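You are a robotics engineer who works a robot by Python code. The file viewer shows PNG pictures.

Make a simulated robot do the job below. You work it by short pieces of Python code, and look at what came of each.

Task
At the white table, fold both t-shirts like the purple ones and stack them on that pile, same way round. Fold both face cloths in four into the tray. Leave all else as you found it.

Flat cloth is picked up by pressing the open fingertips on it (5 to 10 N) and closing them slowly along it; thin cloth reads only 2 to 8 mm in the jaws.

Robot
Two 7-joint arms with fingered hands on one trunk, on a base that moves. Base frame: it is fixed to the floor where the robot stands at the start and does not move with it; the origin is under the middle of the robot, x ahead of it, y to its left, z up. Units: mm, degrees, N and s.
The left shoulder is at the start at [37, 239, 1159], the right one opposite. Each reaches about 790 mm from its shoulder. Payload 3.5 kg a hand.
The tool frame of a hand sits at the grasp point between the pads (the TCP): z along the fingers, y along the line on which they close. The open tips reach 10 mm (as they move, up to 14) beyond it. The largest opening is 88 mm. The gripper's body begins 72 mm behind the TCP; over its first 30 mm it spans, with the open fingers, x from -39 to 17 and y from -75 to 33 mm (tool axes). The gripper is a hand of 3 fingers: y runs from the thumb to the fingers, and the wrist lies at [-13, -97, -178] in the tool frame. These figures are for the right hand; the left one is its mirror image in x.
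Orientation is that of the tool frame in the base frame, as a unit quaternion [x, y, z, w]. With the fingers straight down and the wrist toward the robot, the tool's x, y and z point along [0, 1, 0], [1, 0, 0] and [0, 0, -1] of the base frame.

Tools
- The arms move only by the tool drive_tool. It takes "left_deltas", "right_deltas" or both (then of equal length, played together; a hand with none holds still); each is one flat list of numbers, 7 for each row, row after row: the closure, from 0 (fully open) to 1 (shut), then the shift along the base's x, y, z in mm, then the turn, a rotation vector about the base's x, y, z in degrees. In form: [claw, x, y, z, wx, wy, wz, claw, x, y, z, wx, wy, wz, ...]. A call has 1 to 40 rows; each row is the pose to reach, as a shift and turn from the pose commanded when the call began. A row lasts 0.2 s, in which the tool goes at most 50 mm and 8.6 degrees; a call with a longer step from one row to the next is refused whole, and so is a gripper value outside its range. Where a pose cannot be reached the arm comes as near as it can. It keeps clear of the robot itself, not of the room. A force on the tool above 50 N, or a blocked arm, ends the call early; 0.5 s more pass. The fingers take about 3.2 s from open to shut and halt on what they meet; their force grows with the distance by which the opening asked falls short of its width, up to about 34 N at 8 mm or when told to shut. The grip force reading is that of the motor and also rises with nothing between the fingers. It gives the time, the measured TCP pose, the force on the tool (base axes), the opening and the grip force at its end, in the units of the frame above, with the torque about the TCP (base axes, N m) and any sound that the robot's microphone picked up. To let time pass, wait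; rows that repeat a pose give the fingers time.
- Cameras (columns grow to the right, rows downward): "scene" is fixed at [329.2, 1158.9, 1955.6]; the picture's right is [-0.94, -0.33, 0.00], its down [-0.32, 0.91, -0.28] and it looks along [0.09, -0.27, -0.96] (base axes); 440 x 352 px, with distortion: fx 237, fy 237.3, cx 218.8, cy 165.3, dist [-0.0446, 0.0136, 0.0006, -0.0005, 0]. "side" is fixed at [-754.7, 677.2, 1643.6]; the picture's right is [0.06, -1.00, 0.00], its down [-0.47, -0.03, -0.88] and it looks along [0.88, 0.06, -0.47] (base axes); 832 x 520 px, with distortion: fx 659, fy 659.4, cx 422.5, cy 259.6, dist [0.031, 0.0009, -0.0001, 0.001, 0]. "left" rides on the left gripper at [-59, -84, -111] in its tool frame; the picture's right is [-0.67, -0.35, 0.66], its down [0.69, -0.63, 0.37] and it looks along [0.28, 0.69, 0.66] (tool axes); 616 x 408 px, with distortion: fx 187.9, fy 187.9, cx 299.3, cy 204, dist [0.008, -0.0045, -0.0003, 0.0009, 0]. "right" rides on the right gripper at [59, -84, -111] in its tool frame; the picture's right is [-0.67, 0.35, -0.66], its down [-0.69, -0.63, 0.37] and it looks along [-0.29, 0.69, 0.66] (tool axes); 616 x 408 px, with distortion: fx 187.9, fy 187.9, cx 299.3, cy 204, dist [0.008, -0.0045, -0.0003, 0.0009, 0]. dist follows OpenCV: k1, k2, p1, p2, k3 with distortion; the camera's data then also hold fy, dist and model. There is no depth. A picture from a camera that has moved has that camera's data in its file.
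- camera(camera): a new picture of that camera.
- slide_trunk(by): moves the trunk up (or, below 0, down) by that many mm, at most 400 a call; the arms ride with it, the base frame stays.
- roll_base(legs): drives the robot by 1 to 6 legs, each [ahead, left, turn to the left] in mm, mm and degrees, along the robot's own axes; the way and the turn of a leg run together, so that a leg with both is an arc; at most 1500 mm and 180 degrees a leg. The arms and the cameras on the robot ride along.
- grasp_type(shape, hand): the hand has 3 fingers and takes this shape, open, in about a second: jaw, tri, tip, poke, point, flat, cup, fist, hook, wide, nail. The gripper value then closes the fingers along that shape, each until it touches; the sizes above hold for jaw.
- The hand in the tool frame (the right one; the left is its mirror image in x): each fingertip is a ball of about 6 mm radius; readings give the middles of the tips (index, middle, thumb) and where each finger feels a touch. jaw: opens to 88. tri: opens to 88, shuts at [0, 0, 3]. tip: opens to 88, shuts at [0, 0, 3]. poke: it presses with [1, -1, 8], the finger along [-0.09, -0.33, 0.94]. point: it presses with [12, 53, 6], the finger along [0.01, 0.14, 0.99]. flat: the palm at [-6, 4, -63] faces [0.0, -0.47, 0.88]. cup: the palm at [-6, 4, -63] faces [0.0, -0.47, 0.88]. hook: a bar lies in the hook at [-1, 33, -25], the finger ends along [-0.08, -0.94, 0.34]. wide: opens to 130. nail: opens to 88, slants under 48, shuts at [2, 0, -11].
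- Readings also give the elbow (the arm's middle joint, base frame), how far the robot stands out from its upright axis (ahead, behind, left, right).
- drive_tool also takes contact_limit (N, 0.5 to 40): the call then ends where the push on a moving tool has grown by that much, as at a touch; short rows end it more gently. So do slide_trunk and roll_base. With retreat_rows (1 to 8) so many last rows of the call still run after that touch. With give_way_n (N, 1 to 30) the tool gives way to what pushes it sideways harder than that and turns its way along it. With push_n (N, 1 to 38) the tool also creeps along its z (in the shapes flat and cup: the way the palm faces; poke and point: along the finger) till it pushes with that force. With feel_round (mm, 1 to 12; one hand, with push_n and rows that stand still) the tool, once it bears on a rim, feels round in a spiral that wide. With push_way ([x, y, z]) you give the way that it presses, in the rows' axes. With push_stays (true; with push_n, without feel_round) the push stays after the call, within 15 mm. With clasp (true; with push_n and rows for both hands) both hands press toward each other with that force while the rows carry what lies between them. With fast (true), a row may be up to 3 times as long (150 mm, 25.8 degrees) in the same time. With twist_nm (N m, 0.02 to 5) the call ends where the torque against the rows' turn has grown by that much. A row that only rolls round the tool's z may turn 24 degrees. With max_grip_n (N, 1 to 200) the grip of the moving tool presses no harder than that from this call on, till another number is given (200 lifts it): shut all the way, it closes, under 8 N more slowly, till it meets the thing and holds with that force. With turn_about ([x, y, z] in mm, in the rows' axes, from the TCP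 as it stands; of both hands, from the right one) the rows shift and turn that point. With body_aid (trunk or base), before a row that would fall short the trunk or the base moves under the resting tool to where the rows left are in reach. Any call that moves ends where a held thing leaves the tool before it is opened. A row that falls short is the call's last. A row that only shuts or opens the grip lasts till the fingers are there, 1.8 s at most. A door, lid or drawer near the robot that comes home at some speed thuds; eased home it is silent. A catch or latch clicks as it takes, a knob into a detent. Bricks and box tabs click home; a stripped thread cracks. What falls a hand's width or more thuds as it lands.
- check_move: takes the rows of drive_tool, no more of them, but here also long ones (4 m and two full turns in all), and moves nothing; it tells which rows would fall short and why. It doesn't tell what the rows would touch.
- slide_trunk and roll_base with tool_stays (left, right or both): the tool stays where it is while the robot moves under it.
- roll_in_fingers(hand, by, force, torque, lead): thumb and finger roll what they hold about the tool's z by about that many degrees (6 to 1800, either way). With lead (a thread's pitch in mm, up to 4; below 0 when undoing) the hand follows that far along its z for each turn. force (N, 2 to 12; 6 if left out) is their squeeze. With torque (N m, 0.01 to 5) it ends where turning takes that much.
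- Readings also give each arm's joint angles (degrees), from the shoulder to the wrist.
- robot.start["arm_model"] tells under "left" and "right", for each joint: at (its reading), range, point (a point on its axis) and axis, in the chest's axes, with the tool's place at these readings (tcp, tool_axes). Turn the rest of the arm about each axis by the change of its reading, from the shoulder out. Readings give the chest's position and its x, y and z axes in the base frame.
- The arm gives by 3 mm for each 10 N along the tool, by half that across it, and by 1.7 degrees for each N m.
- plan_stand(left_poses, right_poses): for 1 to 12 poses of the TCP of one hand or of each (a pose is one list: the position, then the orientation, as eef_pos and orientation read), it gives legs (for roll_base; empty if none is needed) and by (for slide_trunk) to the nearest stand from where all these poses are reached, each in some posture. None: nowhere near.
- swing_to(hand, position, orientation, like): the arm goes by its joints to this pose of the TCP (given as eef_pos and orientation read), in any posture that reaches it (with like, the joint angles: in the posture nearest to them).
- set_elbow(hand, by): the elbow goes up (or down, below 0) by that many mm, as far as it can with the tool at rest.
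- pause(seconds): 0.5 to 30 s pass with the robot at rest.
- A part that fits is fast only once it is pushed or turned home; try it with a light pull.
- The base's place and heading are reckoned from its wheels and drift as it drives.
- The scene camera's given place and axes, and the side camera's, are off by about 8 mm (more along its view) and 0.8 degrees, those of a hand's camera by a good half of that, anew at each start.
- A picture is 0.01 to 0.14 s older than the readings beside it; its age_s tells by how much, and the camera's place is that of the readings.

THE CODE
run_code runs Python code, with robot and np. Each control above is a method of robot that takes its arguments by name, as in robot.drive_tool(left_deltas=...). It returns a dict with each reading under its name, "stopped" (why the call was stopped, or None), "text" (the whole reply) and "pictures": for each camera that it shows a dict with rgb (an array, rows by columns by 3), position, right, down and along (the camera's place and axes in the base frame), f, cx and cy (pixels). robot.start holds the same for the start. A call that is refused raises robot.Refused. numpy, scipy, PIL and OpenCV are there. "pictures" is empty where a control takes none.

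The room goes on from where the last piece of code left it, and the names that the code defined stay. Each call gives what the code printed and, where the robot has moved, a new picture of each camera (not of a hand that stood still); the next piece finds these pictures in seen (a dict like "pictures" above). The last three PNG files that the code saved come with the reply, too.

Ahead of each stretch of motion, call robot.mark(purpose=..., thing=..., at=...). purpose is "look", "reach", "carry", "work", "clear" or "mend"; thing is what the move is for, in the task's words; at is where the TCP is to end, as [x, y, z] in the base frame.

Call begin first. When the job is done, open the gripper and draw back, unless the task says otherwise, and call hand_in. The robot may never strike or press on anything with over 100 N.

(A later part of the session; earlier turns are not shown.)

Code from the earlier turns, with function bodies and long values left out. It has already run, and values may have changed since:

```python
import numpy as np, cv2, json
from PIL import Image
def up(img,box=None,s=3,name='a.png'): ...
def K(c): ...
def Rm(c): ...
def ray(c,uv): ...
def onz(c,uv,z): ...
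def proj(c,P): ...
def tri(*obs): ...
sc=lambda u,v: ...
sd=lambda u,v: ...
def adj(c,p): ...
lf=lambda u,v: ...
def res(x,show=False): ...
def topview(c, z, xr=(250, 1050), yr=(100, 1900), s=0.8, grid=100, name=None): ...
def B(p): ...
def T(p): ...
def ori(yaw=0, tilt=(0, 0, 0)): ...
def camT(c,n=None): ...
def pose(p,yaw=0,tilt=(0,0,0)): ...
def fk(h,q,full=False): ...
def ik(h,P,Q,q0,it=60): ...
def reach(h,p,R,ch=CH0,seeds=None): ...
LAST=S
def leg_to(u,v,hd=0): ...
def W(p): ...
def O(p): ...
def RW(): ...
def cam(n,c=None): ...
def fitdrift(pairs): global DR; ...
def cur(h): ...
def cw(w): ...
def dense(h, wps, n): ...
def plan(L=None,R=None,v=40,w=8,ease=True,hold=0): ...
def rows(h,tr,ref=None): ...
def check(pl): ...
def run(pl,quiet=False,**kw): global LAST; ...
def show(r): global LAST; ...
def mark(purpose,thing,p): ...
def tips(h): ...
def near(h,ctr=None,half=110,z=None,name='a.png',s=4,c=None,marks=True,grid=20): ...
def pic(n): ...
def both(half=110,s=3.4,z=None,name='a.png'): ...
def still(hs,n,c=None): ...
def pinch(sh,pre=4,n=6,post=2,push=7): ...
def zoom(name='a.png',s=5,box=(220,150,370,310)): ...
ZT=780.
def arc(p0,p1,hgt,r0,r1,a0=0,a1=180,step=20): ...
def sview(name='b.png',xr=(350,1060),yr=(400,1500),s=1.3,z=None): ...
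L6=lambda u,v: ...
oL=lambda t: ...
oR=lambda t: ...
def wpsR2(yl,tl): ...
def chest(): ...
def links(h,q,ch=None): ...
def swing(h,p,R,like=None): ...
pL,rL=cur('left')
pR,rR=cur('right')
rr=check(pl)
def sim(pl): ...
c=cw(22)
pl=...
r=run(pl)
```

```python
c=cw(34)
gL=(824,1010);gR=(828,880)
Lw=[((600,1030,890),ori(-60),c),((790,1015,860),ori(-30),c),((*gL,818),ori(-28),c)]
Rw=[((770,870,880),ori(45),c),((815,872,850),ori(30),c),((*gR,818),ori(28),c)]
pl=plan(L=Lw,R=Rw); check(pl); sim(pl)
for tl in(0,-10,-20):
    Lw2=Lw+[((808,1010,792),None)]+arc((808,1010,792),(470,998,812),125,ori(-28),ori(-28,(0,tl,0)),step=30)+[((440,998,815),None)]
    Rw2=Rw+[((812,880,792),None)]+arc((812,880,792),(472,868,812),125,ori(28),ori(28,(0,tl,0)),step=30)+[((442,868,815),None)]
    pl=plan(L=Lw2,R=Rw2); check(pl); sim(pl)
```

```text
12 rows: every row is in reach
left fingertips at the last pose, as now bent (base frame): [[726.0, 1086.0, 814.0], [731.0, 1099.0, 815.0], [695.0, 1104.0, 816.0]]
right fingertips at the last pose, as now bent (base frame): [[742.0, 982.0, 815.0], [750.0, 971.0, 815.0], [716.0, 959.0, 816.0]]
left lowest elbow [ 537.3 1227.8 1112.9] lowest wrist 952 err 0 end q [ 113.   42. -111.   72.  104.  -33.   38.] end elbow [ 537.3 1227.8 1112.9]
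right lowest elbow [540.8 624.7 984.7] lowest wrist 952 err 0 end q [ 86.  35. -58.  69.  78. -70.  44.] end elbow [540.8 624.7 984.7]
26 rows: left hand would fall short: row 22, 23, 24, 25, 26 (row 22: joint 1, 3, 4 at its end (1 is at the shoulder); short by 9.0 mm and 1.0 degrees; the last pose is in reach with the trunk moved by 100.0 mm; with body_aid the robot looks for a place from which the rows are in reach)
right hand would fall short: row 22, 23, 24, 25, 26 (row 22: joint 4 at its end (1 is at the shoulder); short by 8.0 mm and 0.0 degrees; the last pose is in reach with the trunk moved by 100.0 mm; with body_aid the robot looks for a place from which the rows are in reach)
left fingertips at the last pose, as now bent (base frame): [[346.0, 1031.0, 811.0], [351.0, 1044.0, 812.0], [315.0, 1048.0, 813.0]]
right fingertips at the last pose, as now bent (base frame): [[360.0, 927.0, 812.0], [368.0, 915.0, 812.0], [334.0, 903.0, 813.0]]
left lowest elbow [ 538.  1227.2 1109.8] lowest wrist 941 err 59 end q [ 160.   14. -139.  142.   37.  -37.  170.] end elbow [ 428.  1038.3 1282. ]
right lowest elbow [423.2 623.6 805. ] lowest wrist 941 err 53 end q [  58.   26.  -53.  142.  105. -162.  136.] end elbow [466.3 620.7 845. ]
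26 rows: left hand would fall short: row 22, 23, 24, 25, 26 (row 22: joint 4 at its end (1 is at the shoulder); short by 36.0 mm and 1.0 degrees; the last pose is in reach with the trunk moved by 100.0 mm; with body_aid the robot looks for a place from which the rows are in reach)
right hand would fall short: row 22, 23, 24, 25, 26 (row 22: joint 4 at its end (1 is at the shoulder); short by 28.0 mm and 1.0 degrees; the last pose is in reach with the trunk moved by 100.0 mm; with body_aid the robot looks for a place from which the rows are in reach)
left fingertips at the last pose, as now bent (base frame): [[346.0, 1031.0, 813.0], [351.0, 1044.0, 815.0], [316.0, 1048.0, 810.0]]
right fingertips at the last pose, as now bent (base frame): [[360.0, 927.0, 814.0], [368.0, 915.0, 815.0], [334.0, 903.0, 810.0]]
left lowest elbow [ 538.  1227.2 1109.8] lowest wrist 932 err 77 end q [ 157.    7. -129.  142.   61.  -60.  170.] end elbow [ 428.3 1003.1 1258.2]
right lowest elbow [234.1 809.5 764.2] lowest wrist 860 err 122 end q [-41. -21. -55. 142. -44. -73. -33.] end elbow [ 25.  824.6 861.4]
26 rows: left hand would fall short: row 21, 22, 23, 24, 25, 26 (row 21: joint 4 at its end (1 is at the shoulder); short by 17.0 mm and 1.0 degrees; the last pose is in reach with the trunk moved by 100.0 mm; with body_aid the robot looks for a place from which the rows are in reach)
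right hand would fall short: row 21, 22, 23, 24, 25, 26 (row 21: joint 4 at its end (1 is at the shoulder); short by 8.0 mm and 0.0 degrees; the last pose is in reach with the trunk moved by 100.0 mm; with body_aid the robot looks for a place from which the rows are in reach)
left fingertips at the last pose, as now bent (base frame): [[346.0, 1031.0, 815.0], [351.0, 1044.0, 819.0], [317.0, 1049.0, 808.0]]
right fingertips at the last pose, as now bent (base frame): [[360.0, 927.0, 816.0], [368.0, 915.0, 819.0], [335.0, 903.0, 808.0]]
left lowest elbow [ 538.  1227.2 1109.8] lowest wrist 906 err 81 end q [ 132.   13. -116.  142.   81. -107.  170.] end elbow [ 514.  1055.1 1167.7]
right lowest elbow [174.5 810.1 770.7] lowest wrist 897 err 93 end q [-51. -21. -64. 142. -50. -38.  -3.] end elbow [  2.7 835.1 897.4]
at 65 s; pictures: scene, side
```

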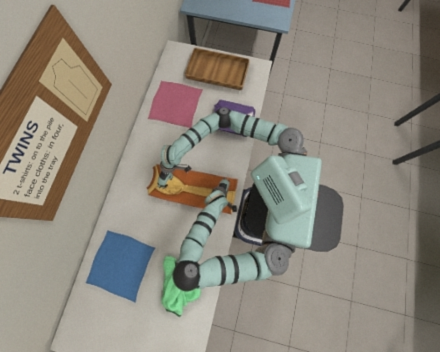

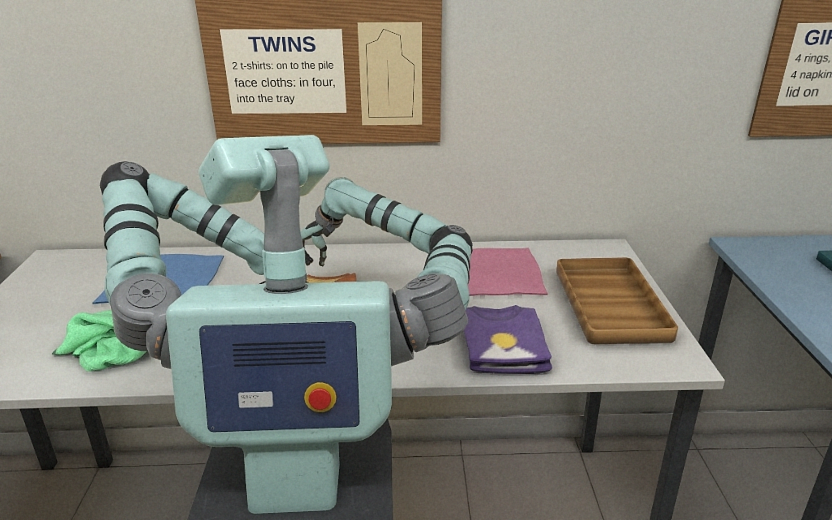

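```python
mark('reach','yellow t-shirt',(*gR,818))
r=run(plan(L=Lw,R=Rw)); both(z=ZT+8)
```

```text
t 67.7 stopped None
left uvz [ 823.9 1009.9  817.9] yaw -28 zdir [-0.0, 0.0, -1.0] w 32.8 gf 0.1 F [0.8, -0.1, 2.9] elb [ 533.9 1230.1 1115. ] q [113, 43, -110, 73, 103, -35, 40]
right uvz [827.6 879.9 818.1] yaw 28 zdir [-0.0, 0.0, -1.0] w 33.7 gf 0.0 F [1.2, 3.6, -1.8] elb [537.4 622.8 987. ] q [86, 35, -58, 70, 79, -71, 45]
base uv [132.3 921.5] head 0.5 chest [ 190.   924.1 1049.6] [-135.0, 319.0]
  | left joints allow a turn about the tool's z of: [50.0, -90.0] | right joints allow a turn about the tool's z of: [90.0, -50.0] | stops so far: 1
at 68 s; pictures: scene, right, left, side, a.png
```

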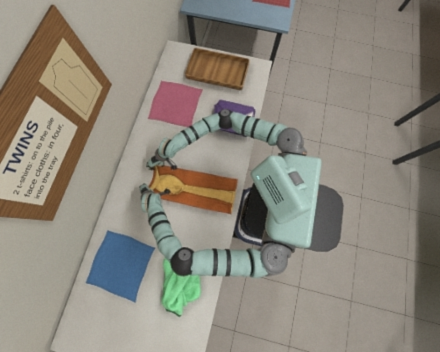

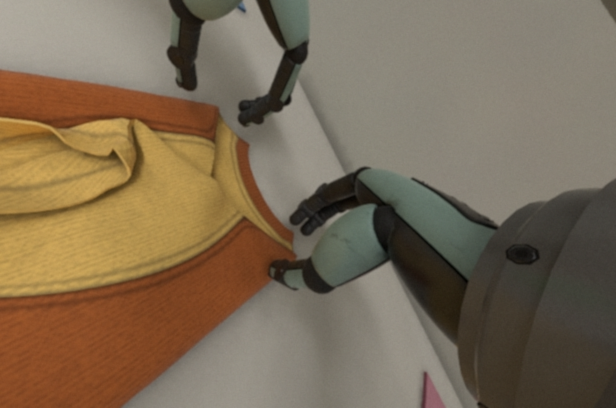

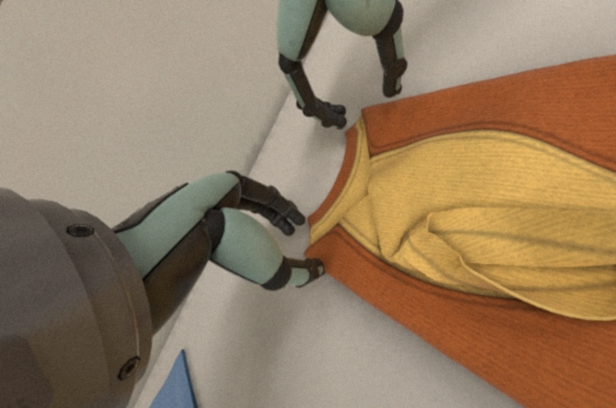

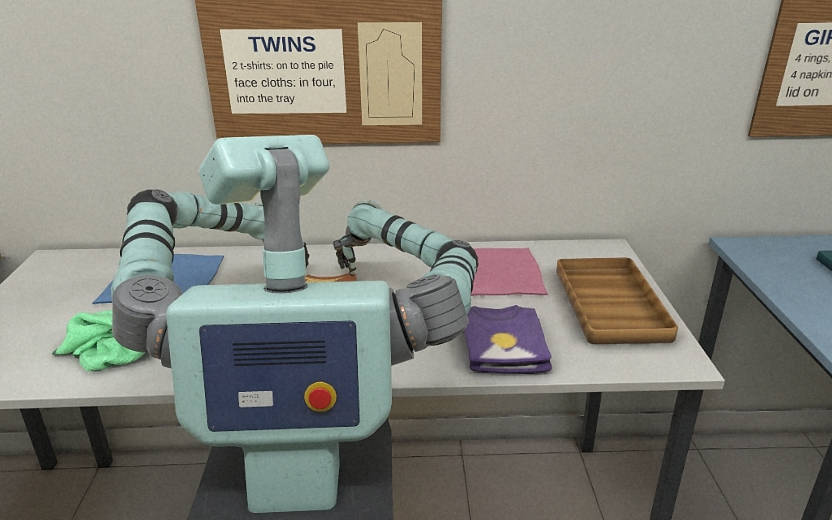

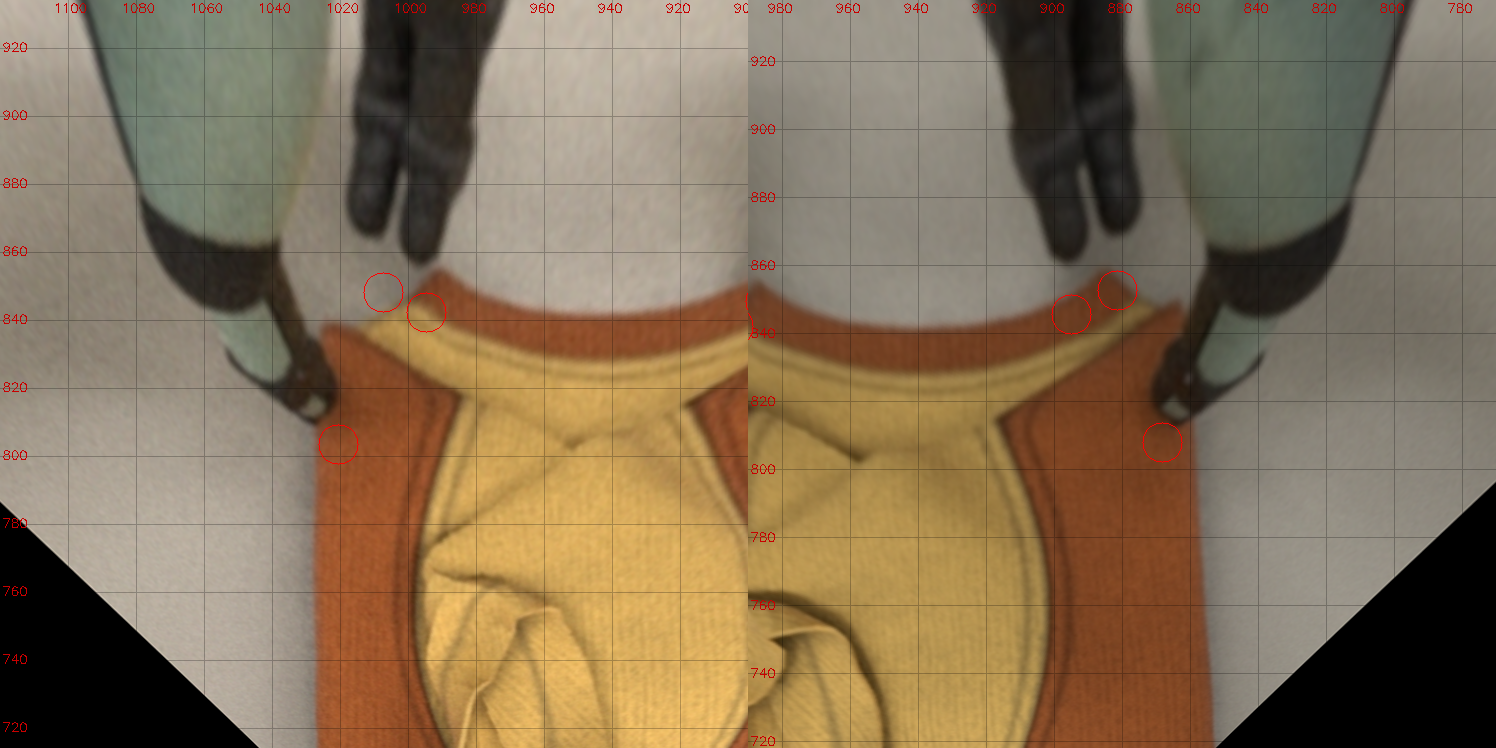

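```python
mark('reach','yellow t-shirt',(824,878,792))
pl=plan(L=[((819,1006,795),ori(-17))],R=[((824,879,795),ori(17))],v=20,w=6); rr=check(pl)
if 'every row' in rr['text']:
    run(pl,quiet=True)
    r=pinch({'left':(-17,1),'right':(-17,-1)},pre=4,n=7); print(LAST['left_fingertips'],LAST['right_fingertips']); zoom()
```

```text
3 rows: every row is in reach
left fingertips at the last pose, as now bent (base frame): [[729.0, 1083.0, 791.0], [732.0, 1097.0, 792.0], [685.0, 1097.0, 793.0]]
right fingertips at the last pose, as now bent (base frame): [[747.0, 981.0, 792.0], [752.0, 967.0, 792.0], [707.0, 957.0, 793.0]]
t 72.4 stopped None
left uvz [ 801.  1006.8  791.2] yaw -17 zdir [0.0, -0.0, -1.0] w 10.4 gf 12.5 F [1.9, 0.2, 7.3] elb [ 533.8 1212.  1131. ] q [118, 40, -122, 81, 83, -32, 76]
right uvz [807.5 878.8 790.8] yaw 17 zdir [0.0, -0.0, -1.0] w 12.9 gf 12.3 F [1.4, 3.5, 6.6] elb [532.6 616.3 975. ] q [83, 36, -62, 77, 69, -74, 67]
base uv [132.3 921.5] head 0.5 chest [ 187.9  923.9 1049.9] [-135.0, 319.0]
  | left joints allow a turn about the tool's z of: [10.0, -80.0] | right joints allow a turn about the tool's z of: [70.0, -70.0] | stops so far: 1
[[-5.5, 8.8, 1.1], [9.2, 11.2, 1.0], [-0.7, -2.8, -0.5]] [[4.2, 9.0, 1.8], [-9.3, 10.7, 2.1], [1.0, -5.0, -0.7]]
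at 73 s; pictures: scene, right, left, side, a.png
```

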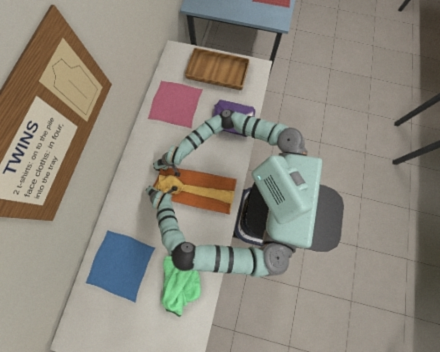

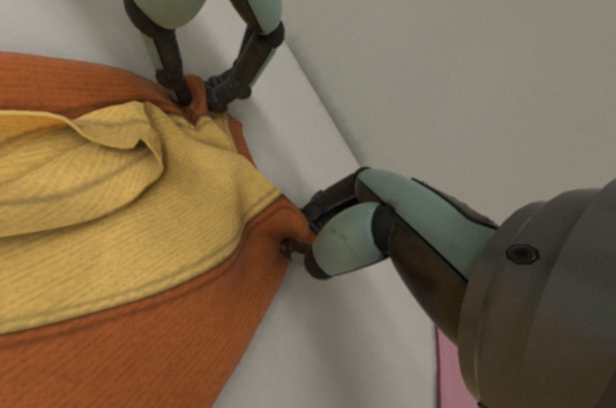

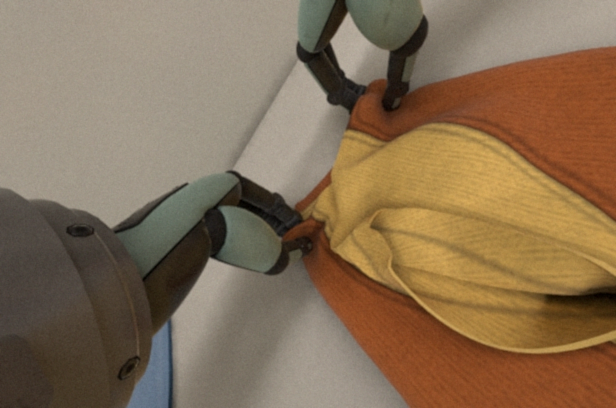

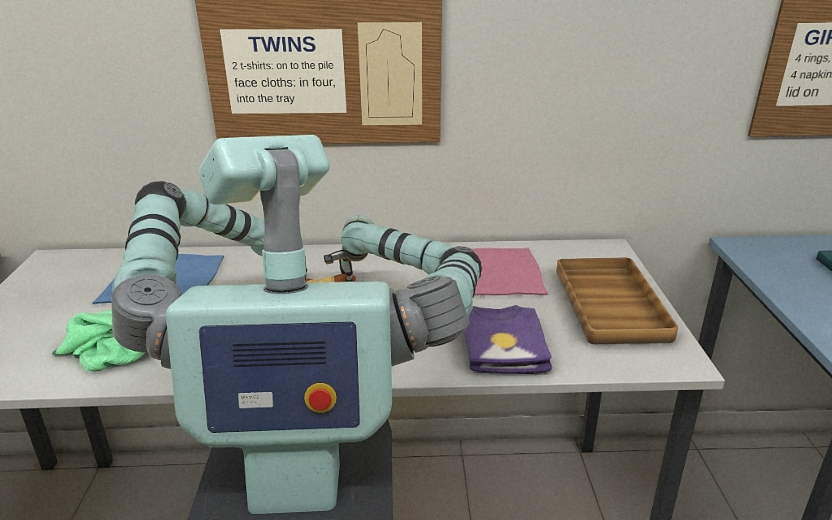

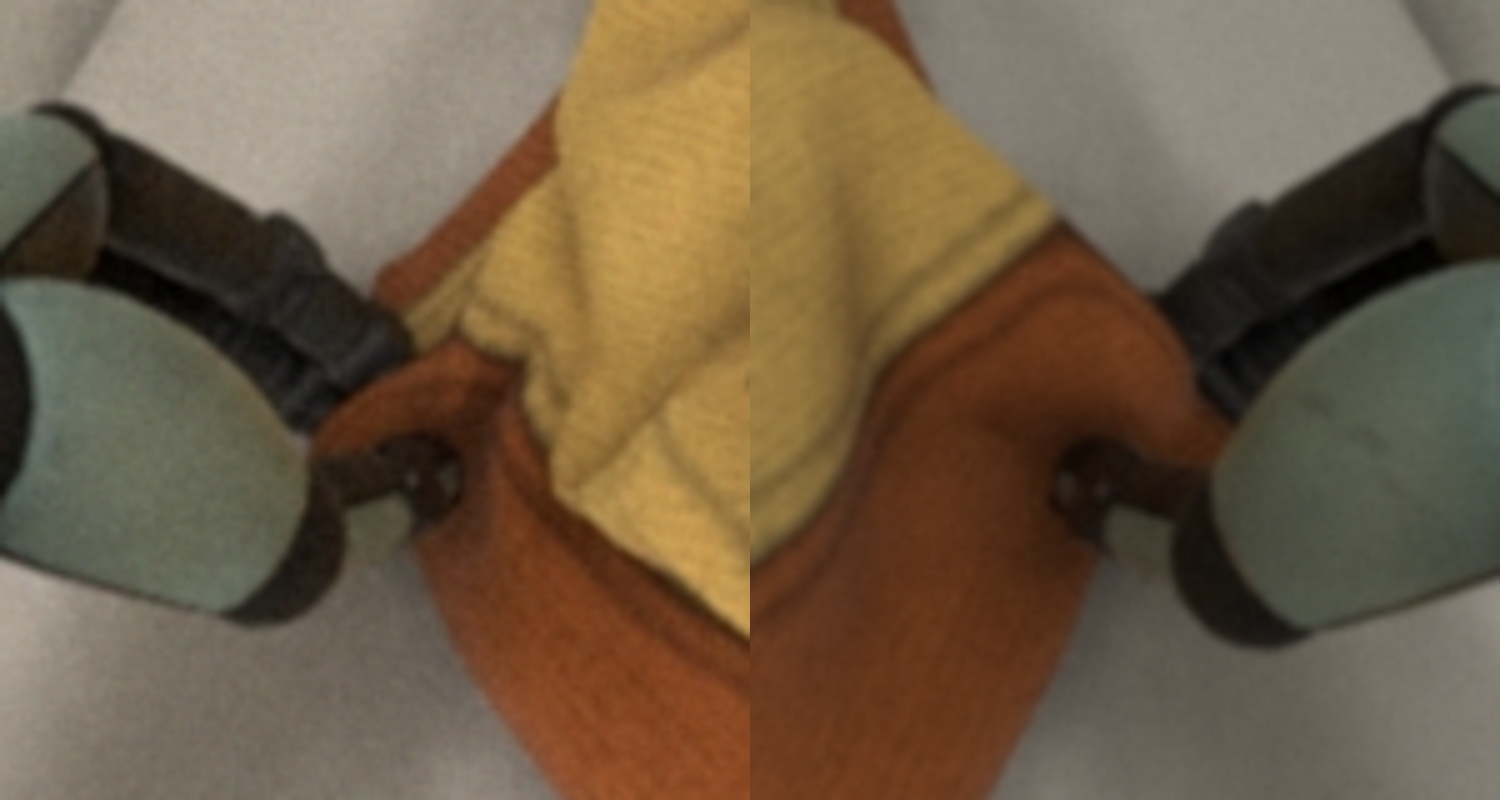

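```python
mark('work','yellow t-shirt',(585,871,910))
pl=plan(L=[((790,1006,845),ori(-20)),((757,1005,885),ori(-24,(0,-4,0))),((715,1003,910),ori(-28,(0,-8,0)))],R=[((796,878,845),ori(20)),((762,877,885),ori(24,(0,-4,0))),((720,875,910),ori(28,(0,-8,0)))],v=35)
rr=check(pl); sim(pl)
if 'every row' in rr['text']:
    r=run(pl)
    if not r['stopped']:
        r=robot.roll_base(legs=[[-135,-3,0]]); show(r); zoom(); sview()
```

```text
6 rows: every row is in reach
left fingertips at the last pose, as now bent (base frame): [[612.0, 1071.0, 905.0], [618.0, 1083.0, 907.0], [603.0, 1078.0, 907.0]]
right fingertips at the last pose, as now bent (base frame): [[629.0, 960.0, 905.0], [638.0, 950.0, 906.0], [619.0, 949.0, 905.0]]
left lowest elbow [ 533.1 1212.9 1139.4] lowest wrist 940 err 0 end q [ 135.   56. -121.  111.   70.  -38.   86.] end elbow [ 478.7 1269.4 1219.8]
right lowest elbow [535.8 614.5 981.3] lowest wrist 940 err 0 end q [ 88.  51. -58. 109.  77. -86.  74.] end elbow [ 520.1  551.5 1027.7]
t 74.3 stopped None
left uvz [ 716.  1002.9  906.7] yaw -28 zdir [0.14, 0.01, -0.99] w 3.7 gf 11.8 F [0.8, 0.1, 1.9] elb [ 478.3 1272.7 1216. ] q [134, 56, -119, 112, 71, -40, 86]
right uvz [719.7 874.1 905.2] yaw 29 zdir [0.13, -0.0, -0.99] w 6.8 gf 12.1 F [0.5, 1.6, -1.7] elb [ 517.2  550.8 1028. ] q [87, 52, -58, 110, 78, -86, 74]
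base uv [132.3 921.5] head 0.5 chest [ 189.6  924.  1049.2] [-135.0, 319.0]
  | left joints allow a turn about the tool's z of: [10.0, -120.0] | right joints allow a turn about the tool's z of: [70.0, -130.0] | stops so far: 1
t 76.4 stopped None
left uvz [583.4 998.  906.6] yaw -28 zdir [0.14, 0.01, -0.99] w 3.7 gf 11.9 F [1.6, 0.5, 1.8] elb [ 345.9 1267.6 1216. ] q [134, 56, -119, 112, 71, -40, 85]
right uvz [588.  869.1 905.1] yaw 29 zdir [0.13, -0.0, -0.99] w 6.8 gf 12.0 F [0.8, 1.7, -0.9] elb [ 385.7  545.5 1028. ] q [87, 52, -58, 110, 78, -86, 74]
base uv [  2.3 915.1] head 0.8 chest [  57.4  918.1 1049.1] [-134.0, 320.0]
  | stops so far: 1
at 77 s; pictures: scene, right, left, side, a.png, b.png
```

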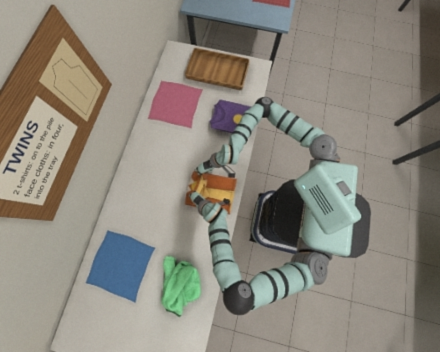

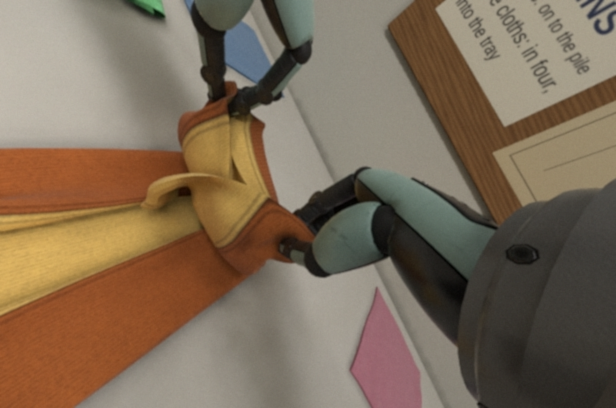

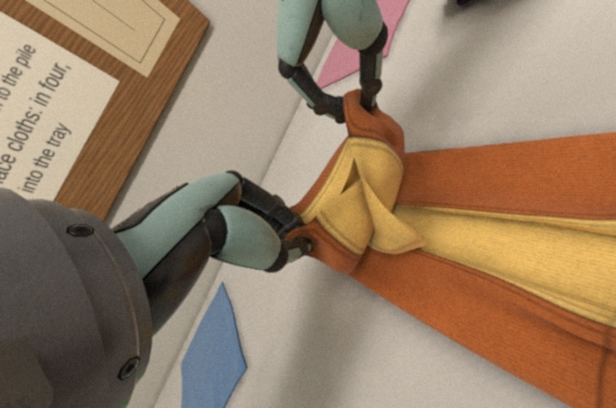

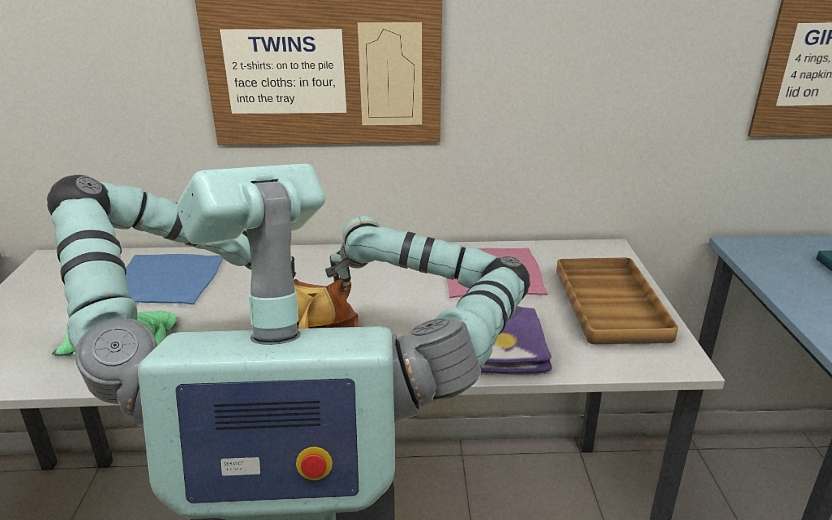

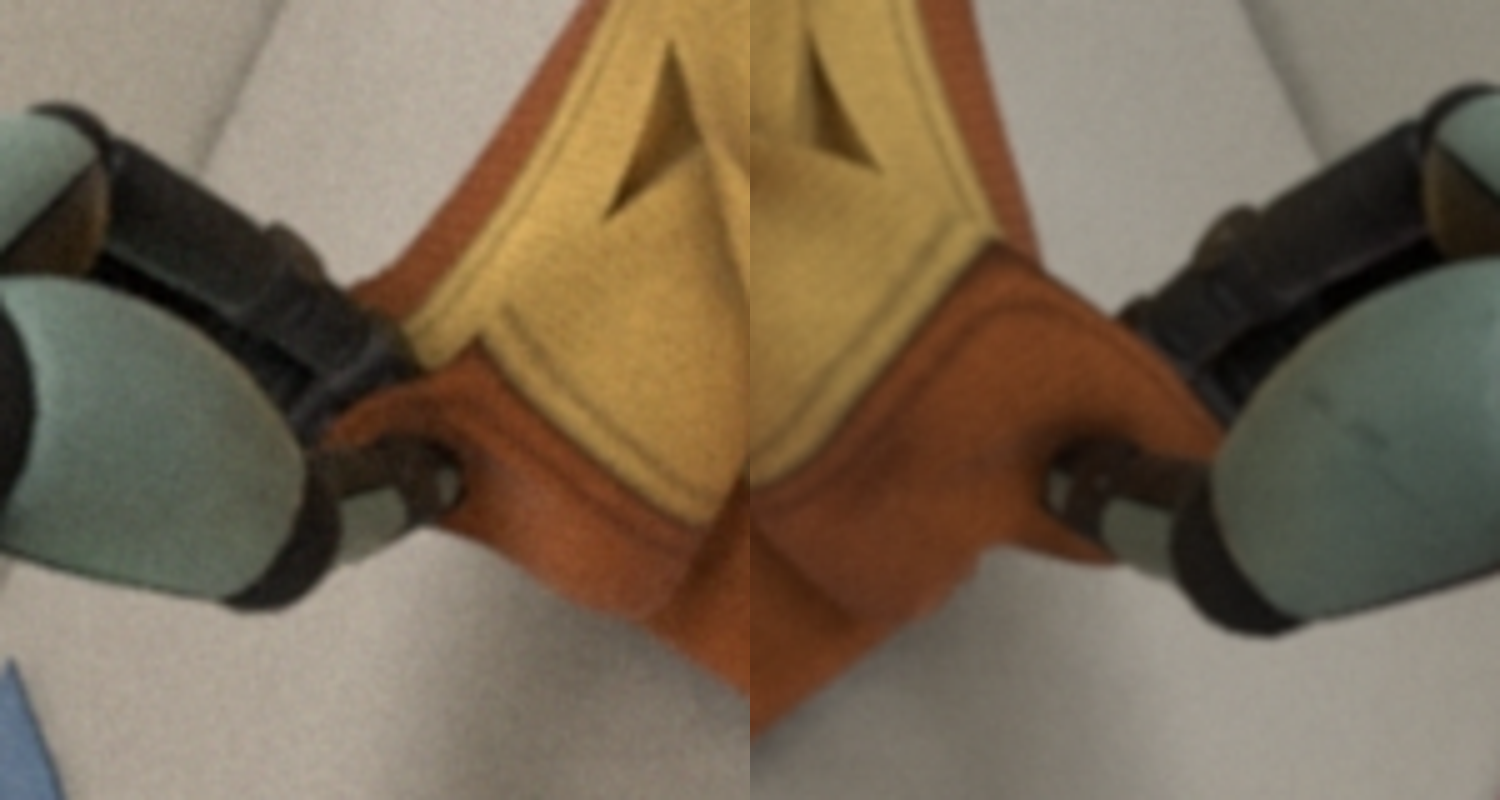

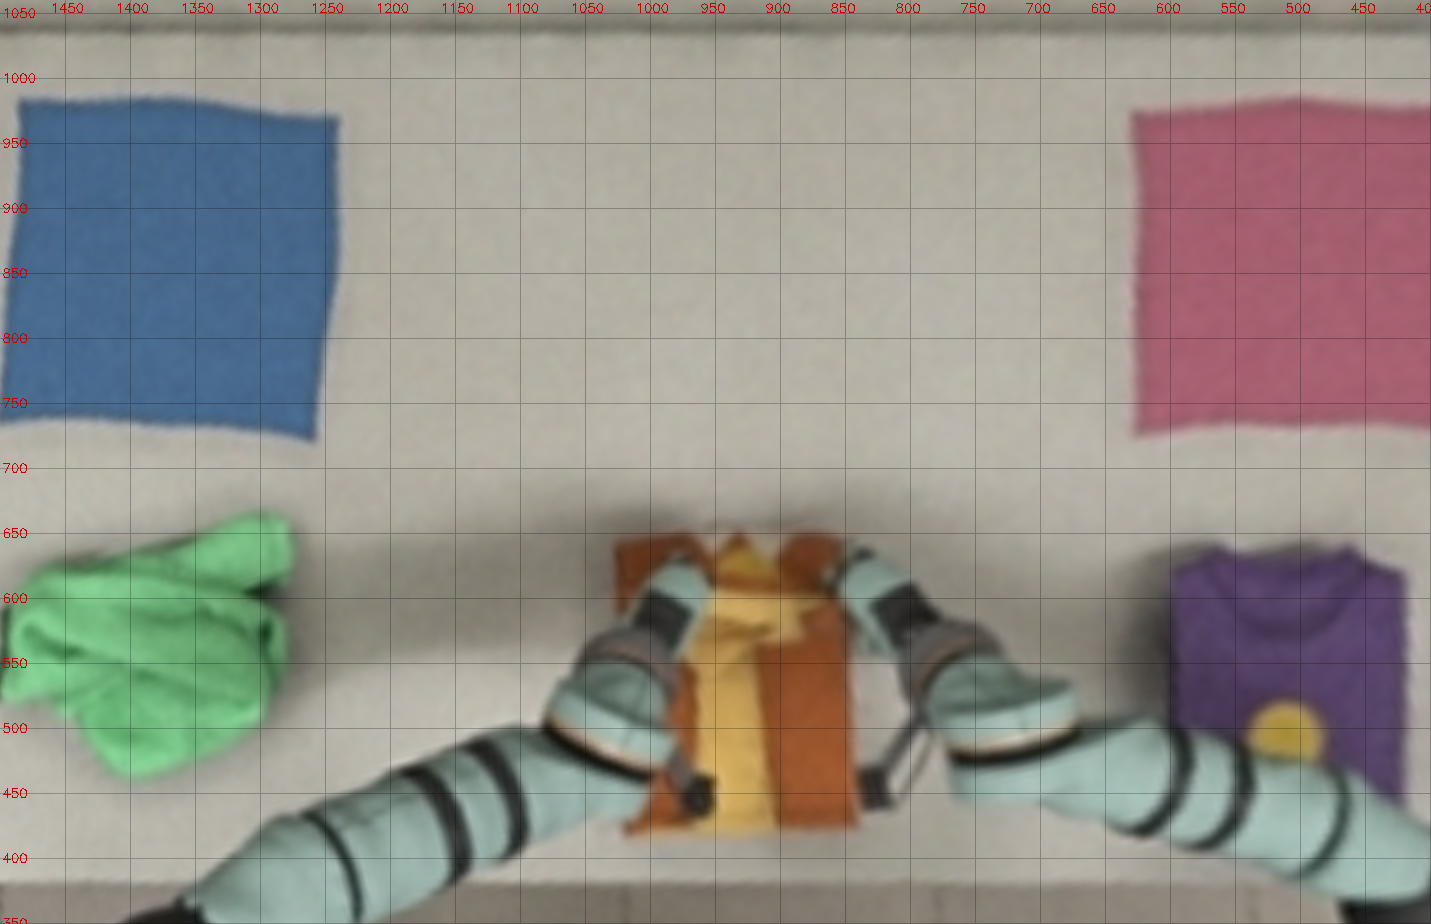

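```python
mark('work','yellow t-shirt',(484,867,820))
pl=plan(L=[((535,996,880),ori(-28,(0,-15,0))),((498,995,845),ori(-28,(0,-22,0))),((480,995,820),ori(-28,(0,-25,0)))],R=[((540,868,880),ori(28,(0,-15,0))),((502,867,845),ori(28,(0,-22,0))),((484,867,820),ori(28,(0,-25,0)))],v=30)
rr=check(pl); sim(pl)
def stage(ctr,half=140,z=None,s=2.7,name='a.png',cams=('left','right')):
    Image.fromarray(np.hstack([near('left',ctr=ctr,half=half,z=z,s=s,name=None,c=pic(h),marks=False) for h in cams])).save(name)
if 'every row' in rr['text']:
    r=run(pl); stage((520,930),z=ZT+10); sview(xr=(350,750),yr=(700,1200),s=2.5)
```

```text
6 rows: every row is in reach
left fingertips at the last pose, as now bent (base frame): [[379.0, 1036.0, 820.0], [381.0, 1050.0, 823.0], [370.0, 1045.0, 819.0]]
right fingertips at the last pose, as now bent (base frame): [[394.0, 926.0, 820.0], [401.0, 913.0, 823.0], [386.0, 916.0, 817.0]]
left lowest elbow [ 383.6 1277.8 1117.4] lowest wrist 920 err 0 end q [ 112.   54. -116.  138.   32.  -88.  133.] end elbow [ 383.6 1277.8 1117.4]
right lowest elbow [354.2 523.6 939.9] lowest wrist 920 err 0 end q [  69.   50.  -69.  136.   38. -100.   99.] end elbow [354.2 523.6 939.9]
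t 79.1 stopped None
left uvz [480.7 995.2 821.1] yaw -30 zdir [0.43, 0.0, -0.91] w 3.6 gf 11.9 F [1.7, 1.4, 1.5] elb [ 380.5 1279.7 1117. ] q [111, 53, -115, 138, 33, -89, 133]
right uvz [483.4 867.2 820.9] yaw 30 zdir [0.42, -0.0, -0.91] w 6.1 gf 11.6 F [1.0, 1.8, 1.3] elb [348.1 524.6 940. ] q [68, 50, -68, 136, 38, -101, 98]
base uv [  2.4 915.2] head 0.8 chest [  56.   918.1 1051.1] [-134.0, 320.0]
  | left joints allow a turn about the tool's z of: [210.0, -40.0] | right joints allow a turn about the tool's z of: [90.0, -320.0] | stops so far: 1
at 79 s; pictures: scene, right, left, side, a.png, b.png
```

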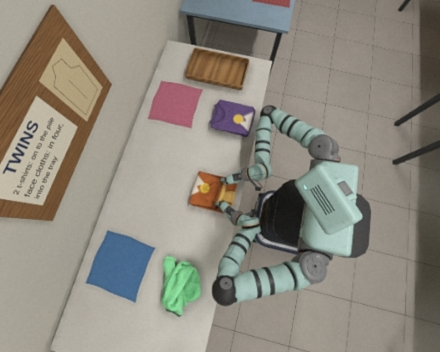

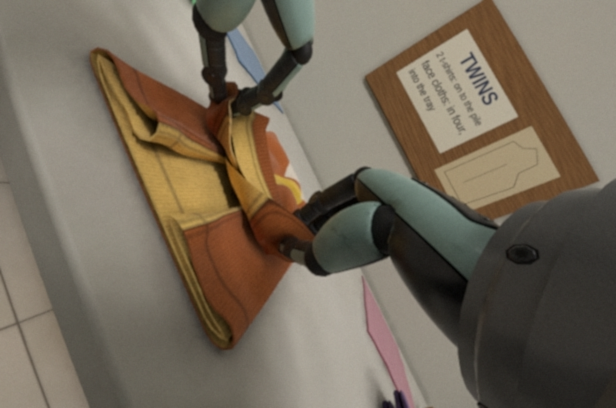

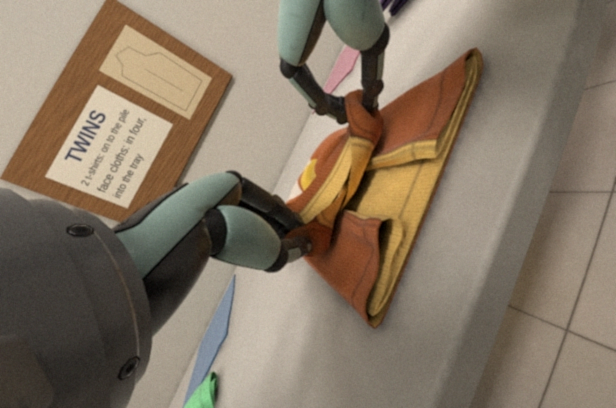

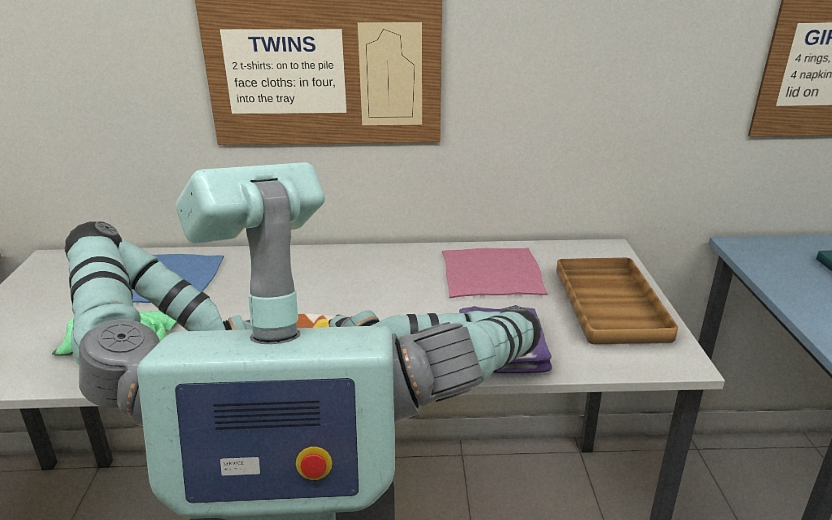

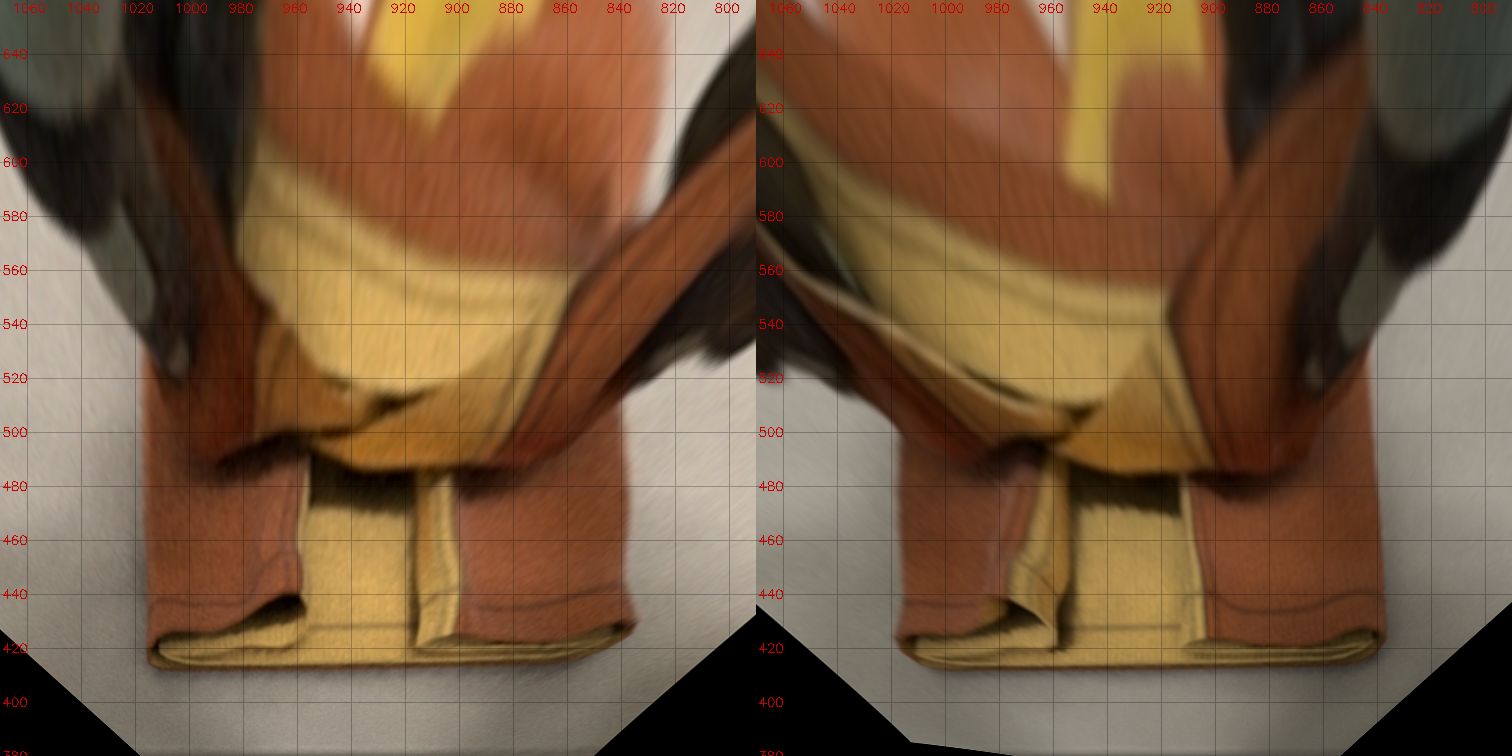

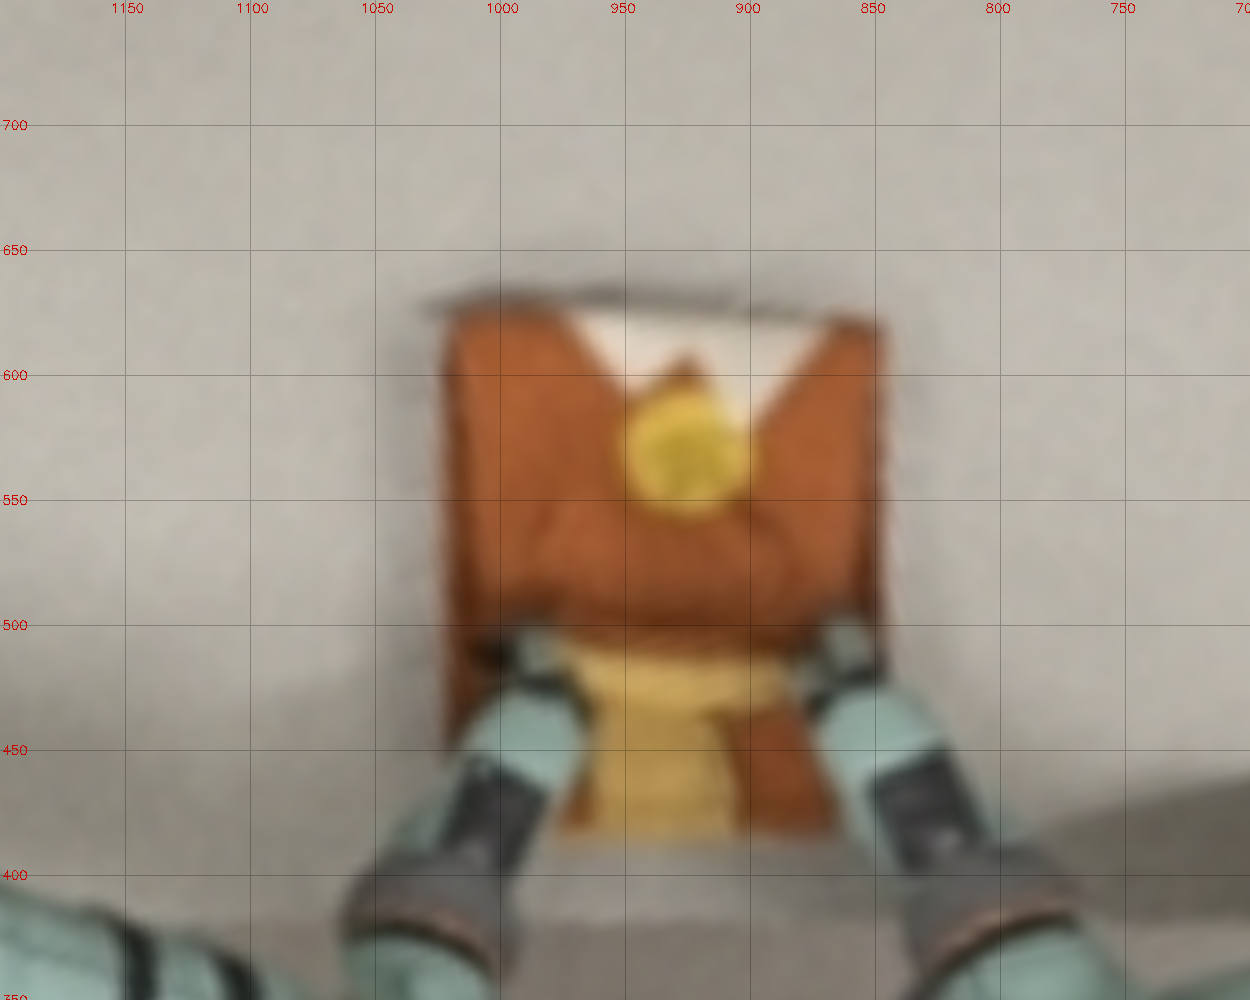

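```python
c=cw(24)
mark('work','yellow t-shirt',(473,866,816))
run(plan(L=[((470,995,816),ori(-28,(0,-23,0)))],R=[((473,866,816),ori(28,(0,-23,0)))],v=25,ease=False),quiet=True)
mark('clear','yellow t-shirt',(430,850,880))
run(plan(L=[((468,995,818),ori(-28,(0,-21,0)),c)],R=[((471,866,818),ori(28,(0,-21,0)),c)],v=25,ease=False,hold=2),quiet=True)
pl=plan(L=[((445,997,820),ori(-28,(0,-12,0))),((425,999,826),ori(-28,(0,-4,0))),((430,1020,880),ori(-30))],R=[((448,864,820),ori(28,(0,-12,0))),((428,862,826),ori(28,(0,-4,0))),((433,845,880),ori(30))],v=28)
rr=check(pl); sim(pl)
if 'every row' in rr['text']:
    r=run(pl); stage((520,930),z=ZT+22); sview(xr=(350,750),yr=(400,1100),s=2,z=ZT+22)
```

```text
6 rows: every row is in reach
left fingertips at the last pose, as now bent (base frame): [[334.0, 1050.0, 877.0], [340.0, 1063.0, 877.0], [302.0, 1070.0, 878.0]]
right fingertips at the last pose, as now bent (base frame): [[354.0, 904.0, 877.0], [362.0, 893.0, 877.0], [327.0, 878.0, 877.0]]
left lowest elbow [ 377.6 1282.9 1128.2] lowest wrist 931 err 0 end q [ 132.   69. -117.  141.   66.  -53.  102.] end elbow [ 316.5 1321.3 1208.7]
right lowest elbow [351.9 522.3 942.3] lowest wrist 931 err 0 end q [  79.   59.  -55.  139.   86. -101.   97.] end elbow [ 358.9  501.9 1012.1]
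t 82.6 stopped None
left uvz [ 430.4 1020.   880.3] yaw -30 zdir [0.0, -0.0, -1.0] w 26.0 gf 0.1 F [0.3, 0.2, 2.1] elb [ 314.1 1324.5 1207. ] q [132, 69, -116, 142, 67, -54, 102]
right uvz [432.7 844.6 880.4] yaw 30 zdir [0.0, 0.0, -1.0] w 24.8 gf 0.1 F [0.1, 1.9, -0.6] elb [ 355.5  500.6 1017. ] q [80, 60, -55, 140, 86, -100, 97]
base uv [  2.5 915.2] head 0.8 chest [  56.3  918.2 1050.2] [-134.0, 320.0]
  | left joints allow a turn about the tool's z of: [20.0, -120.0] | right joints allow a turn about the tool's z of: [50.0, -130.0] | stops so far: 1
at 83 s; pictures: scene, right, left, side, a.png, b.png
```

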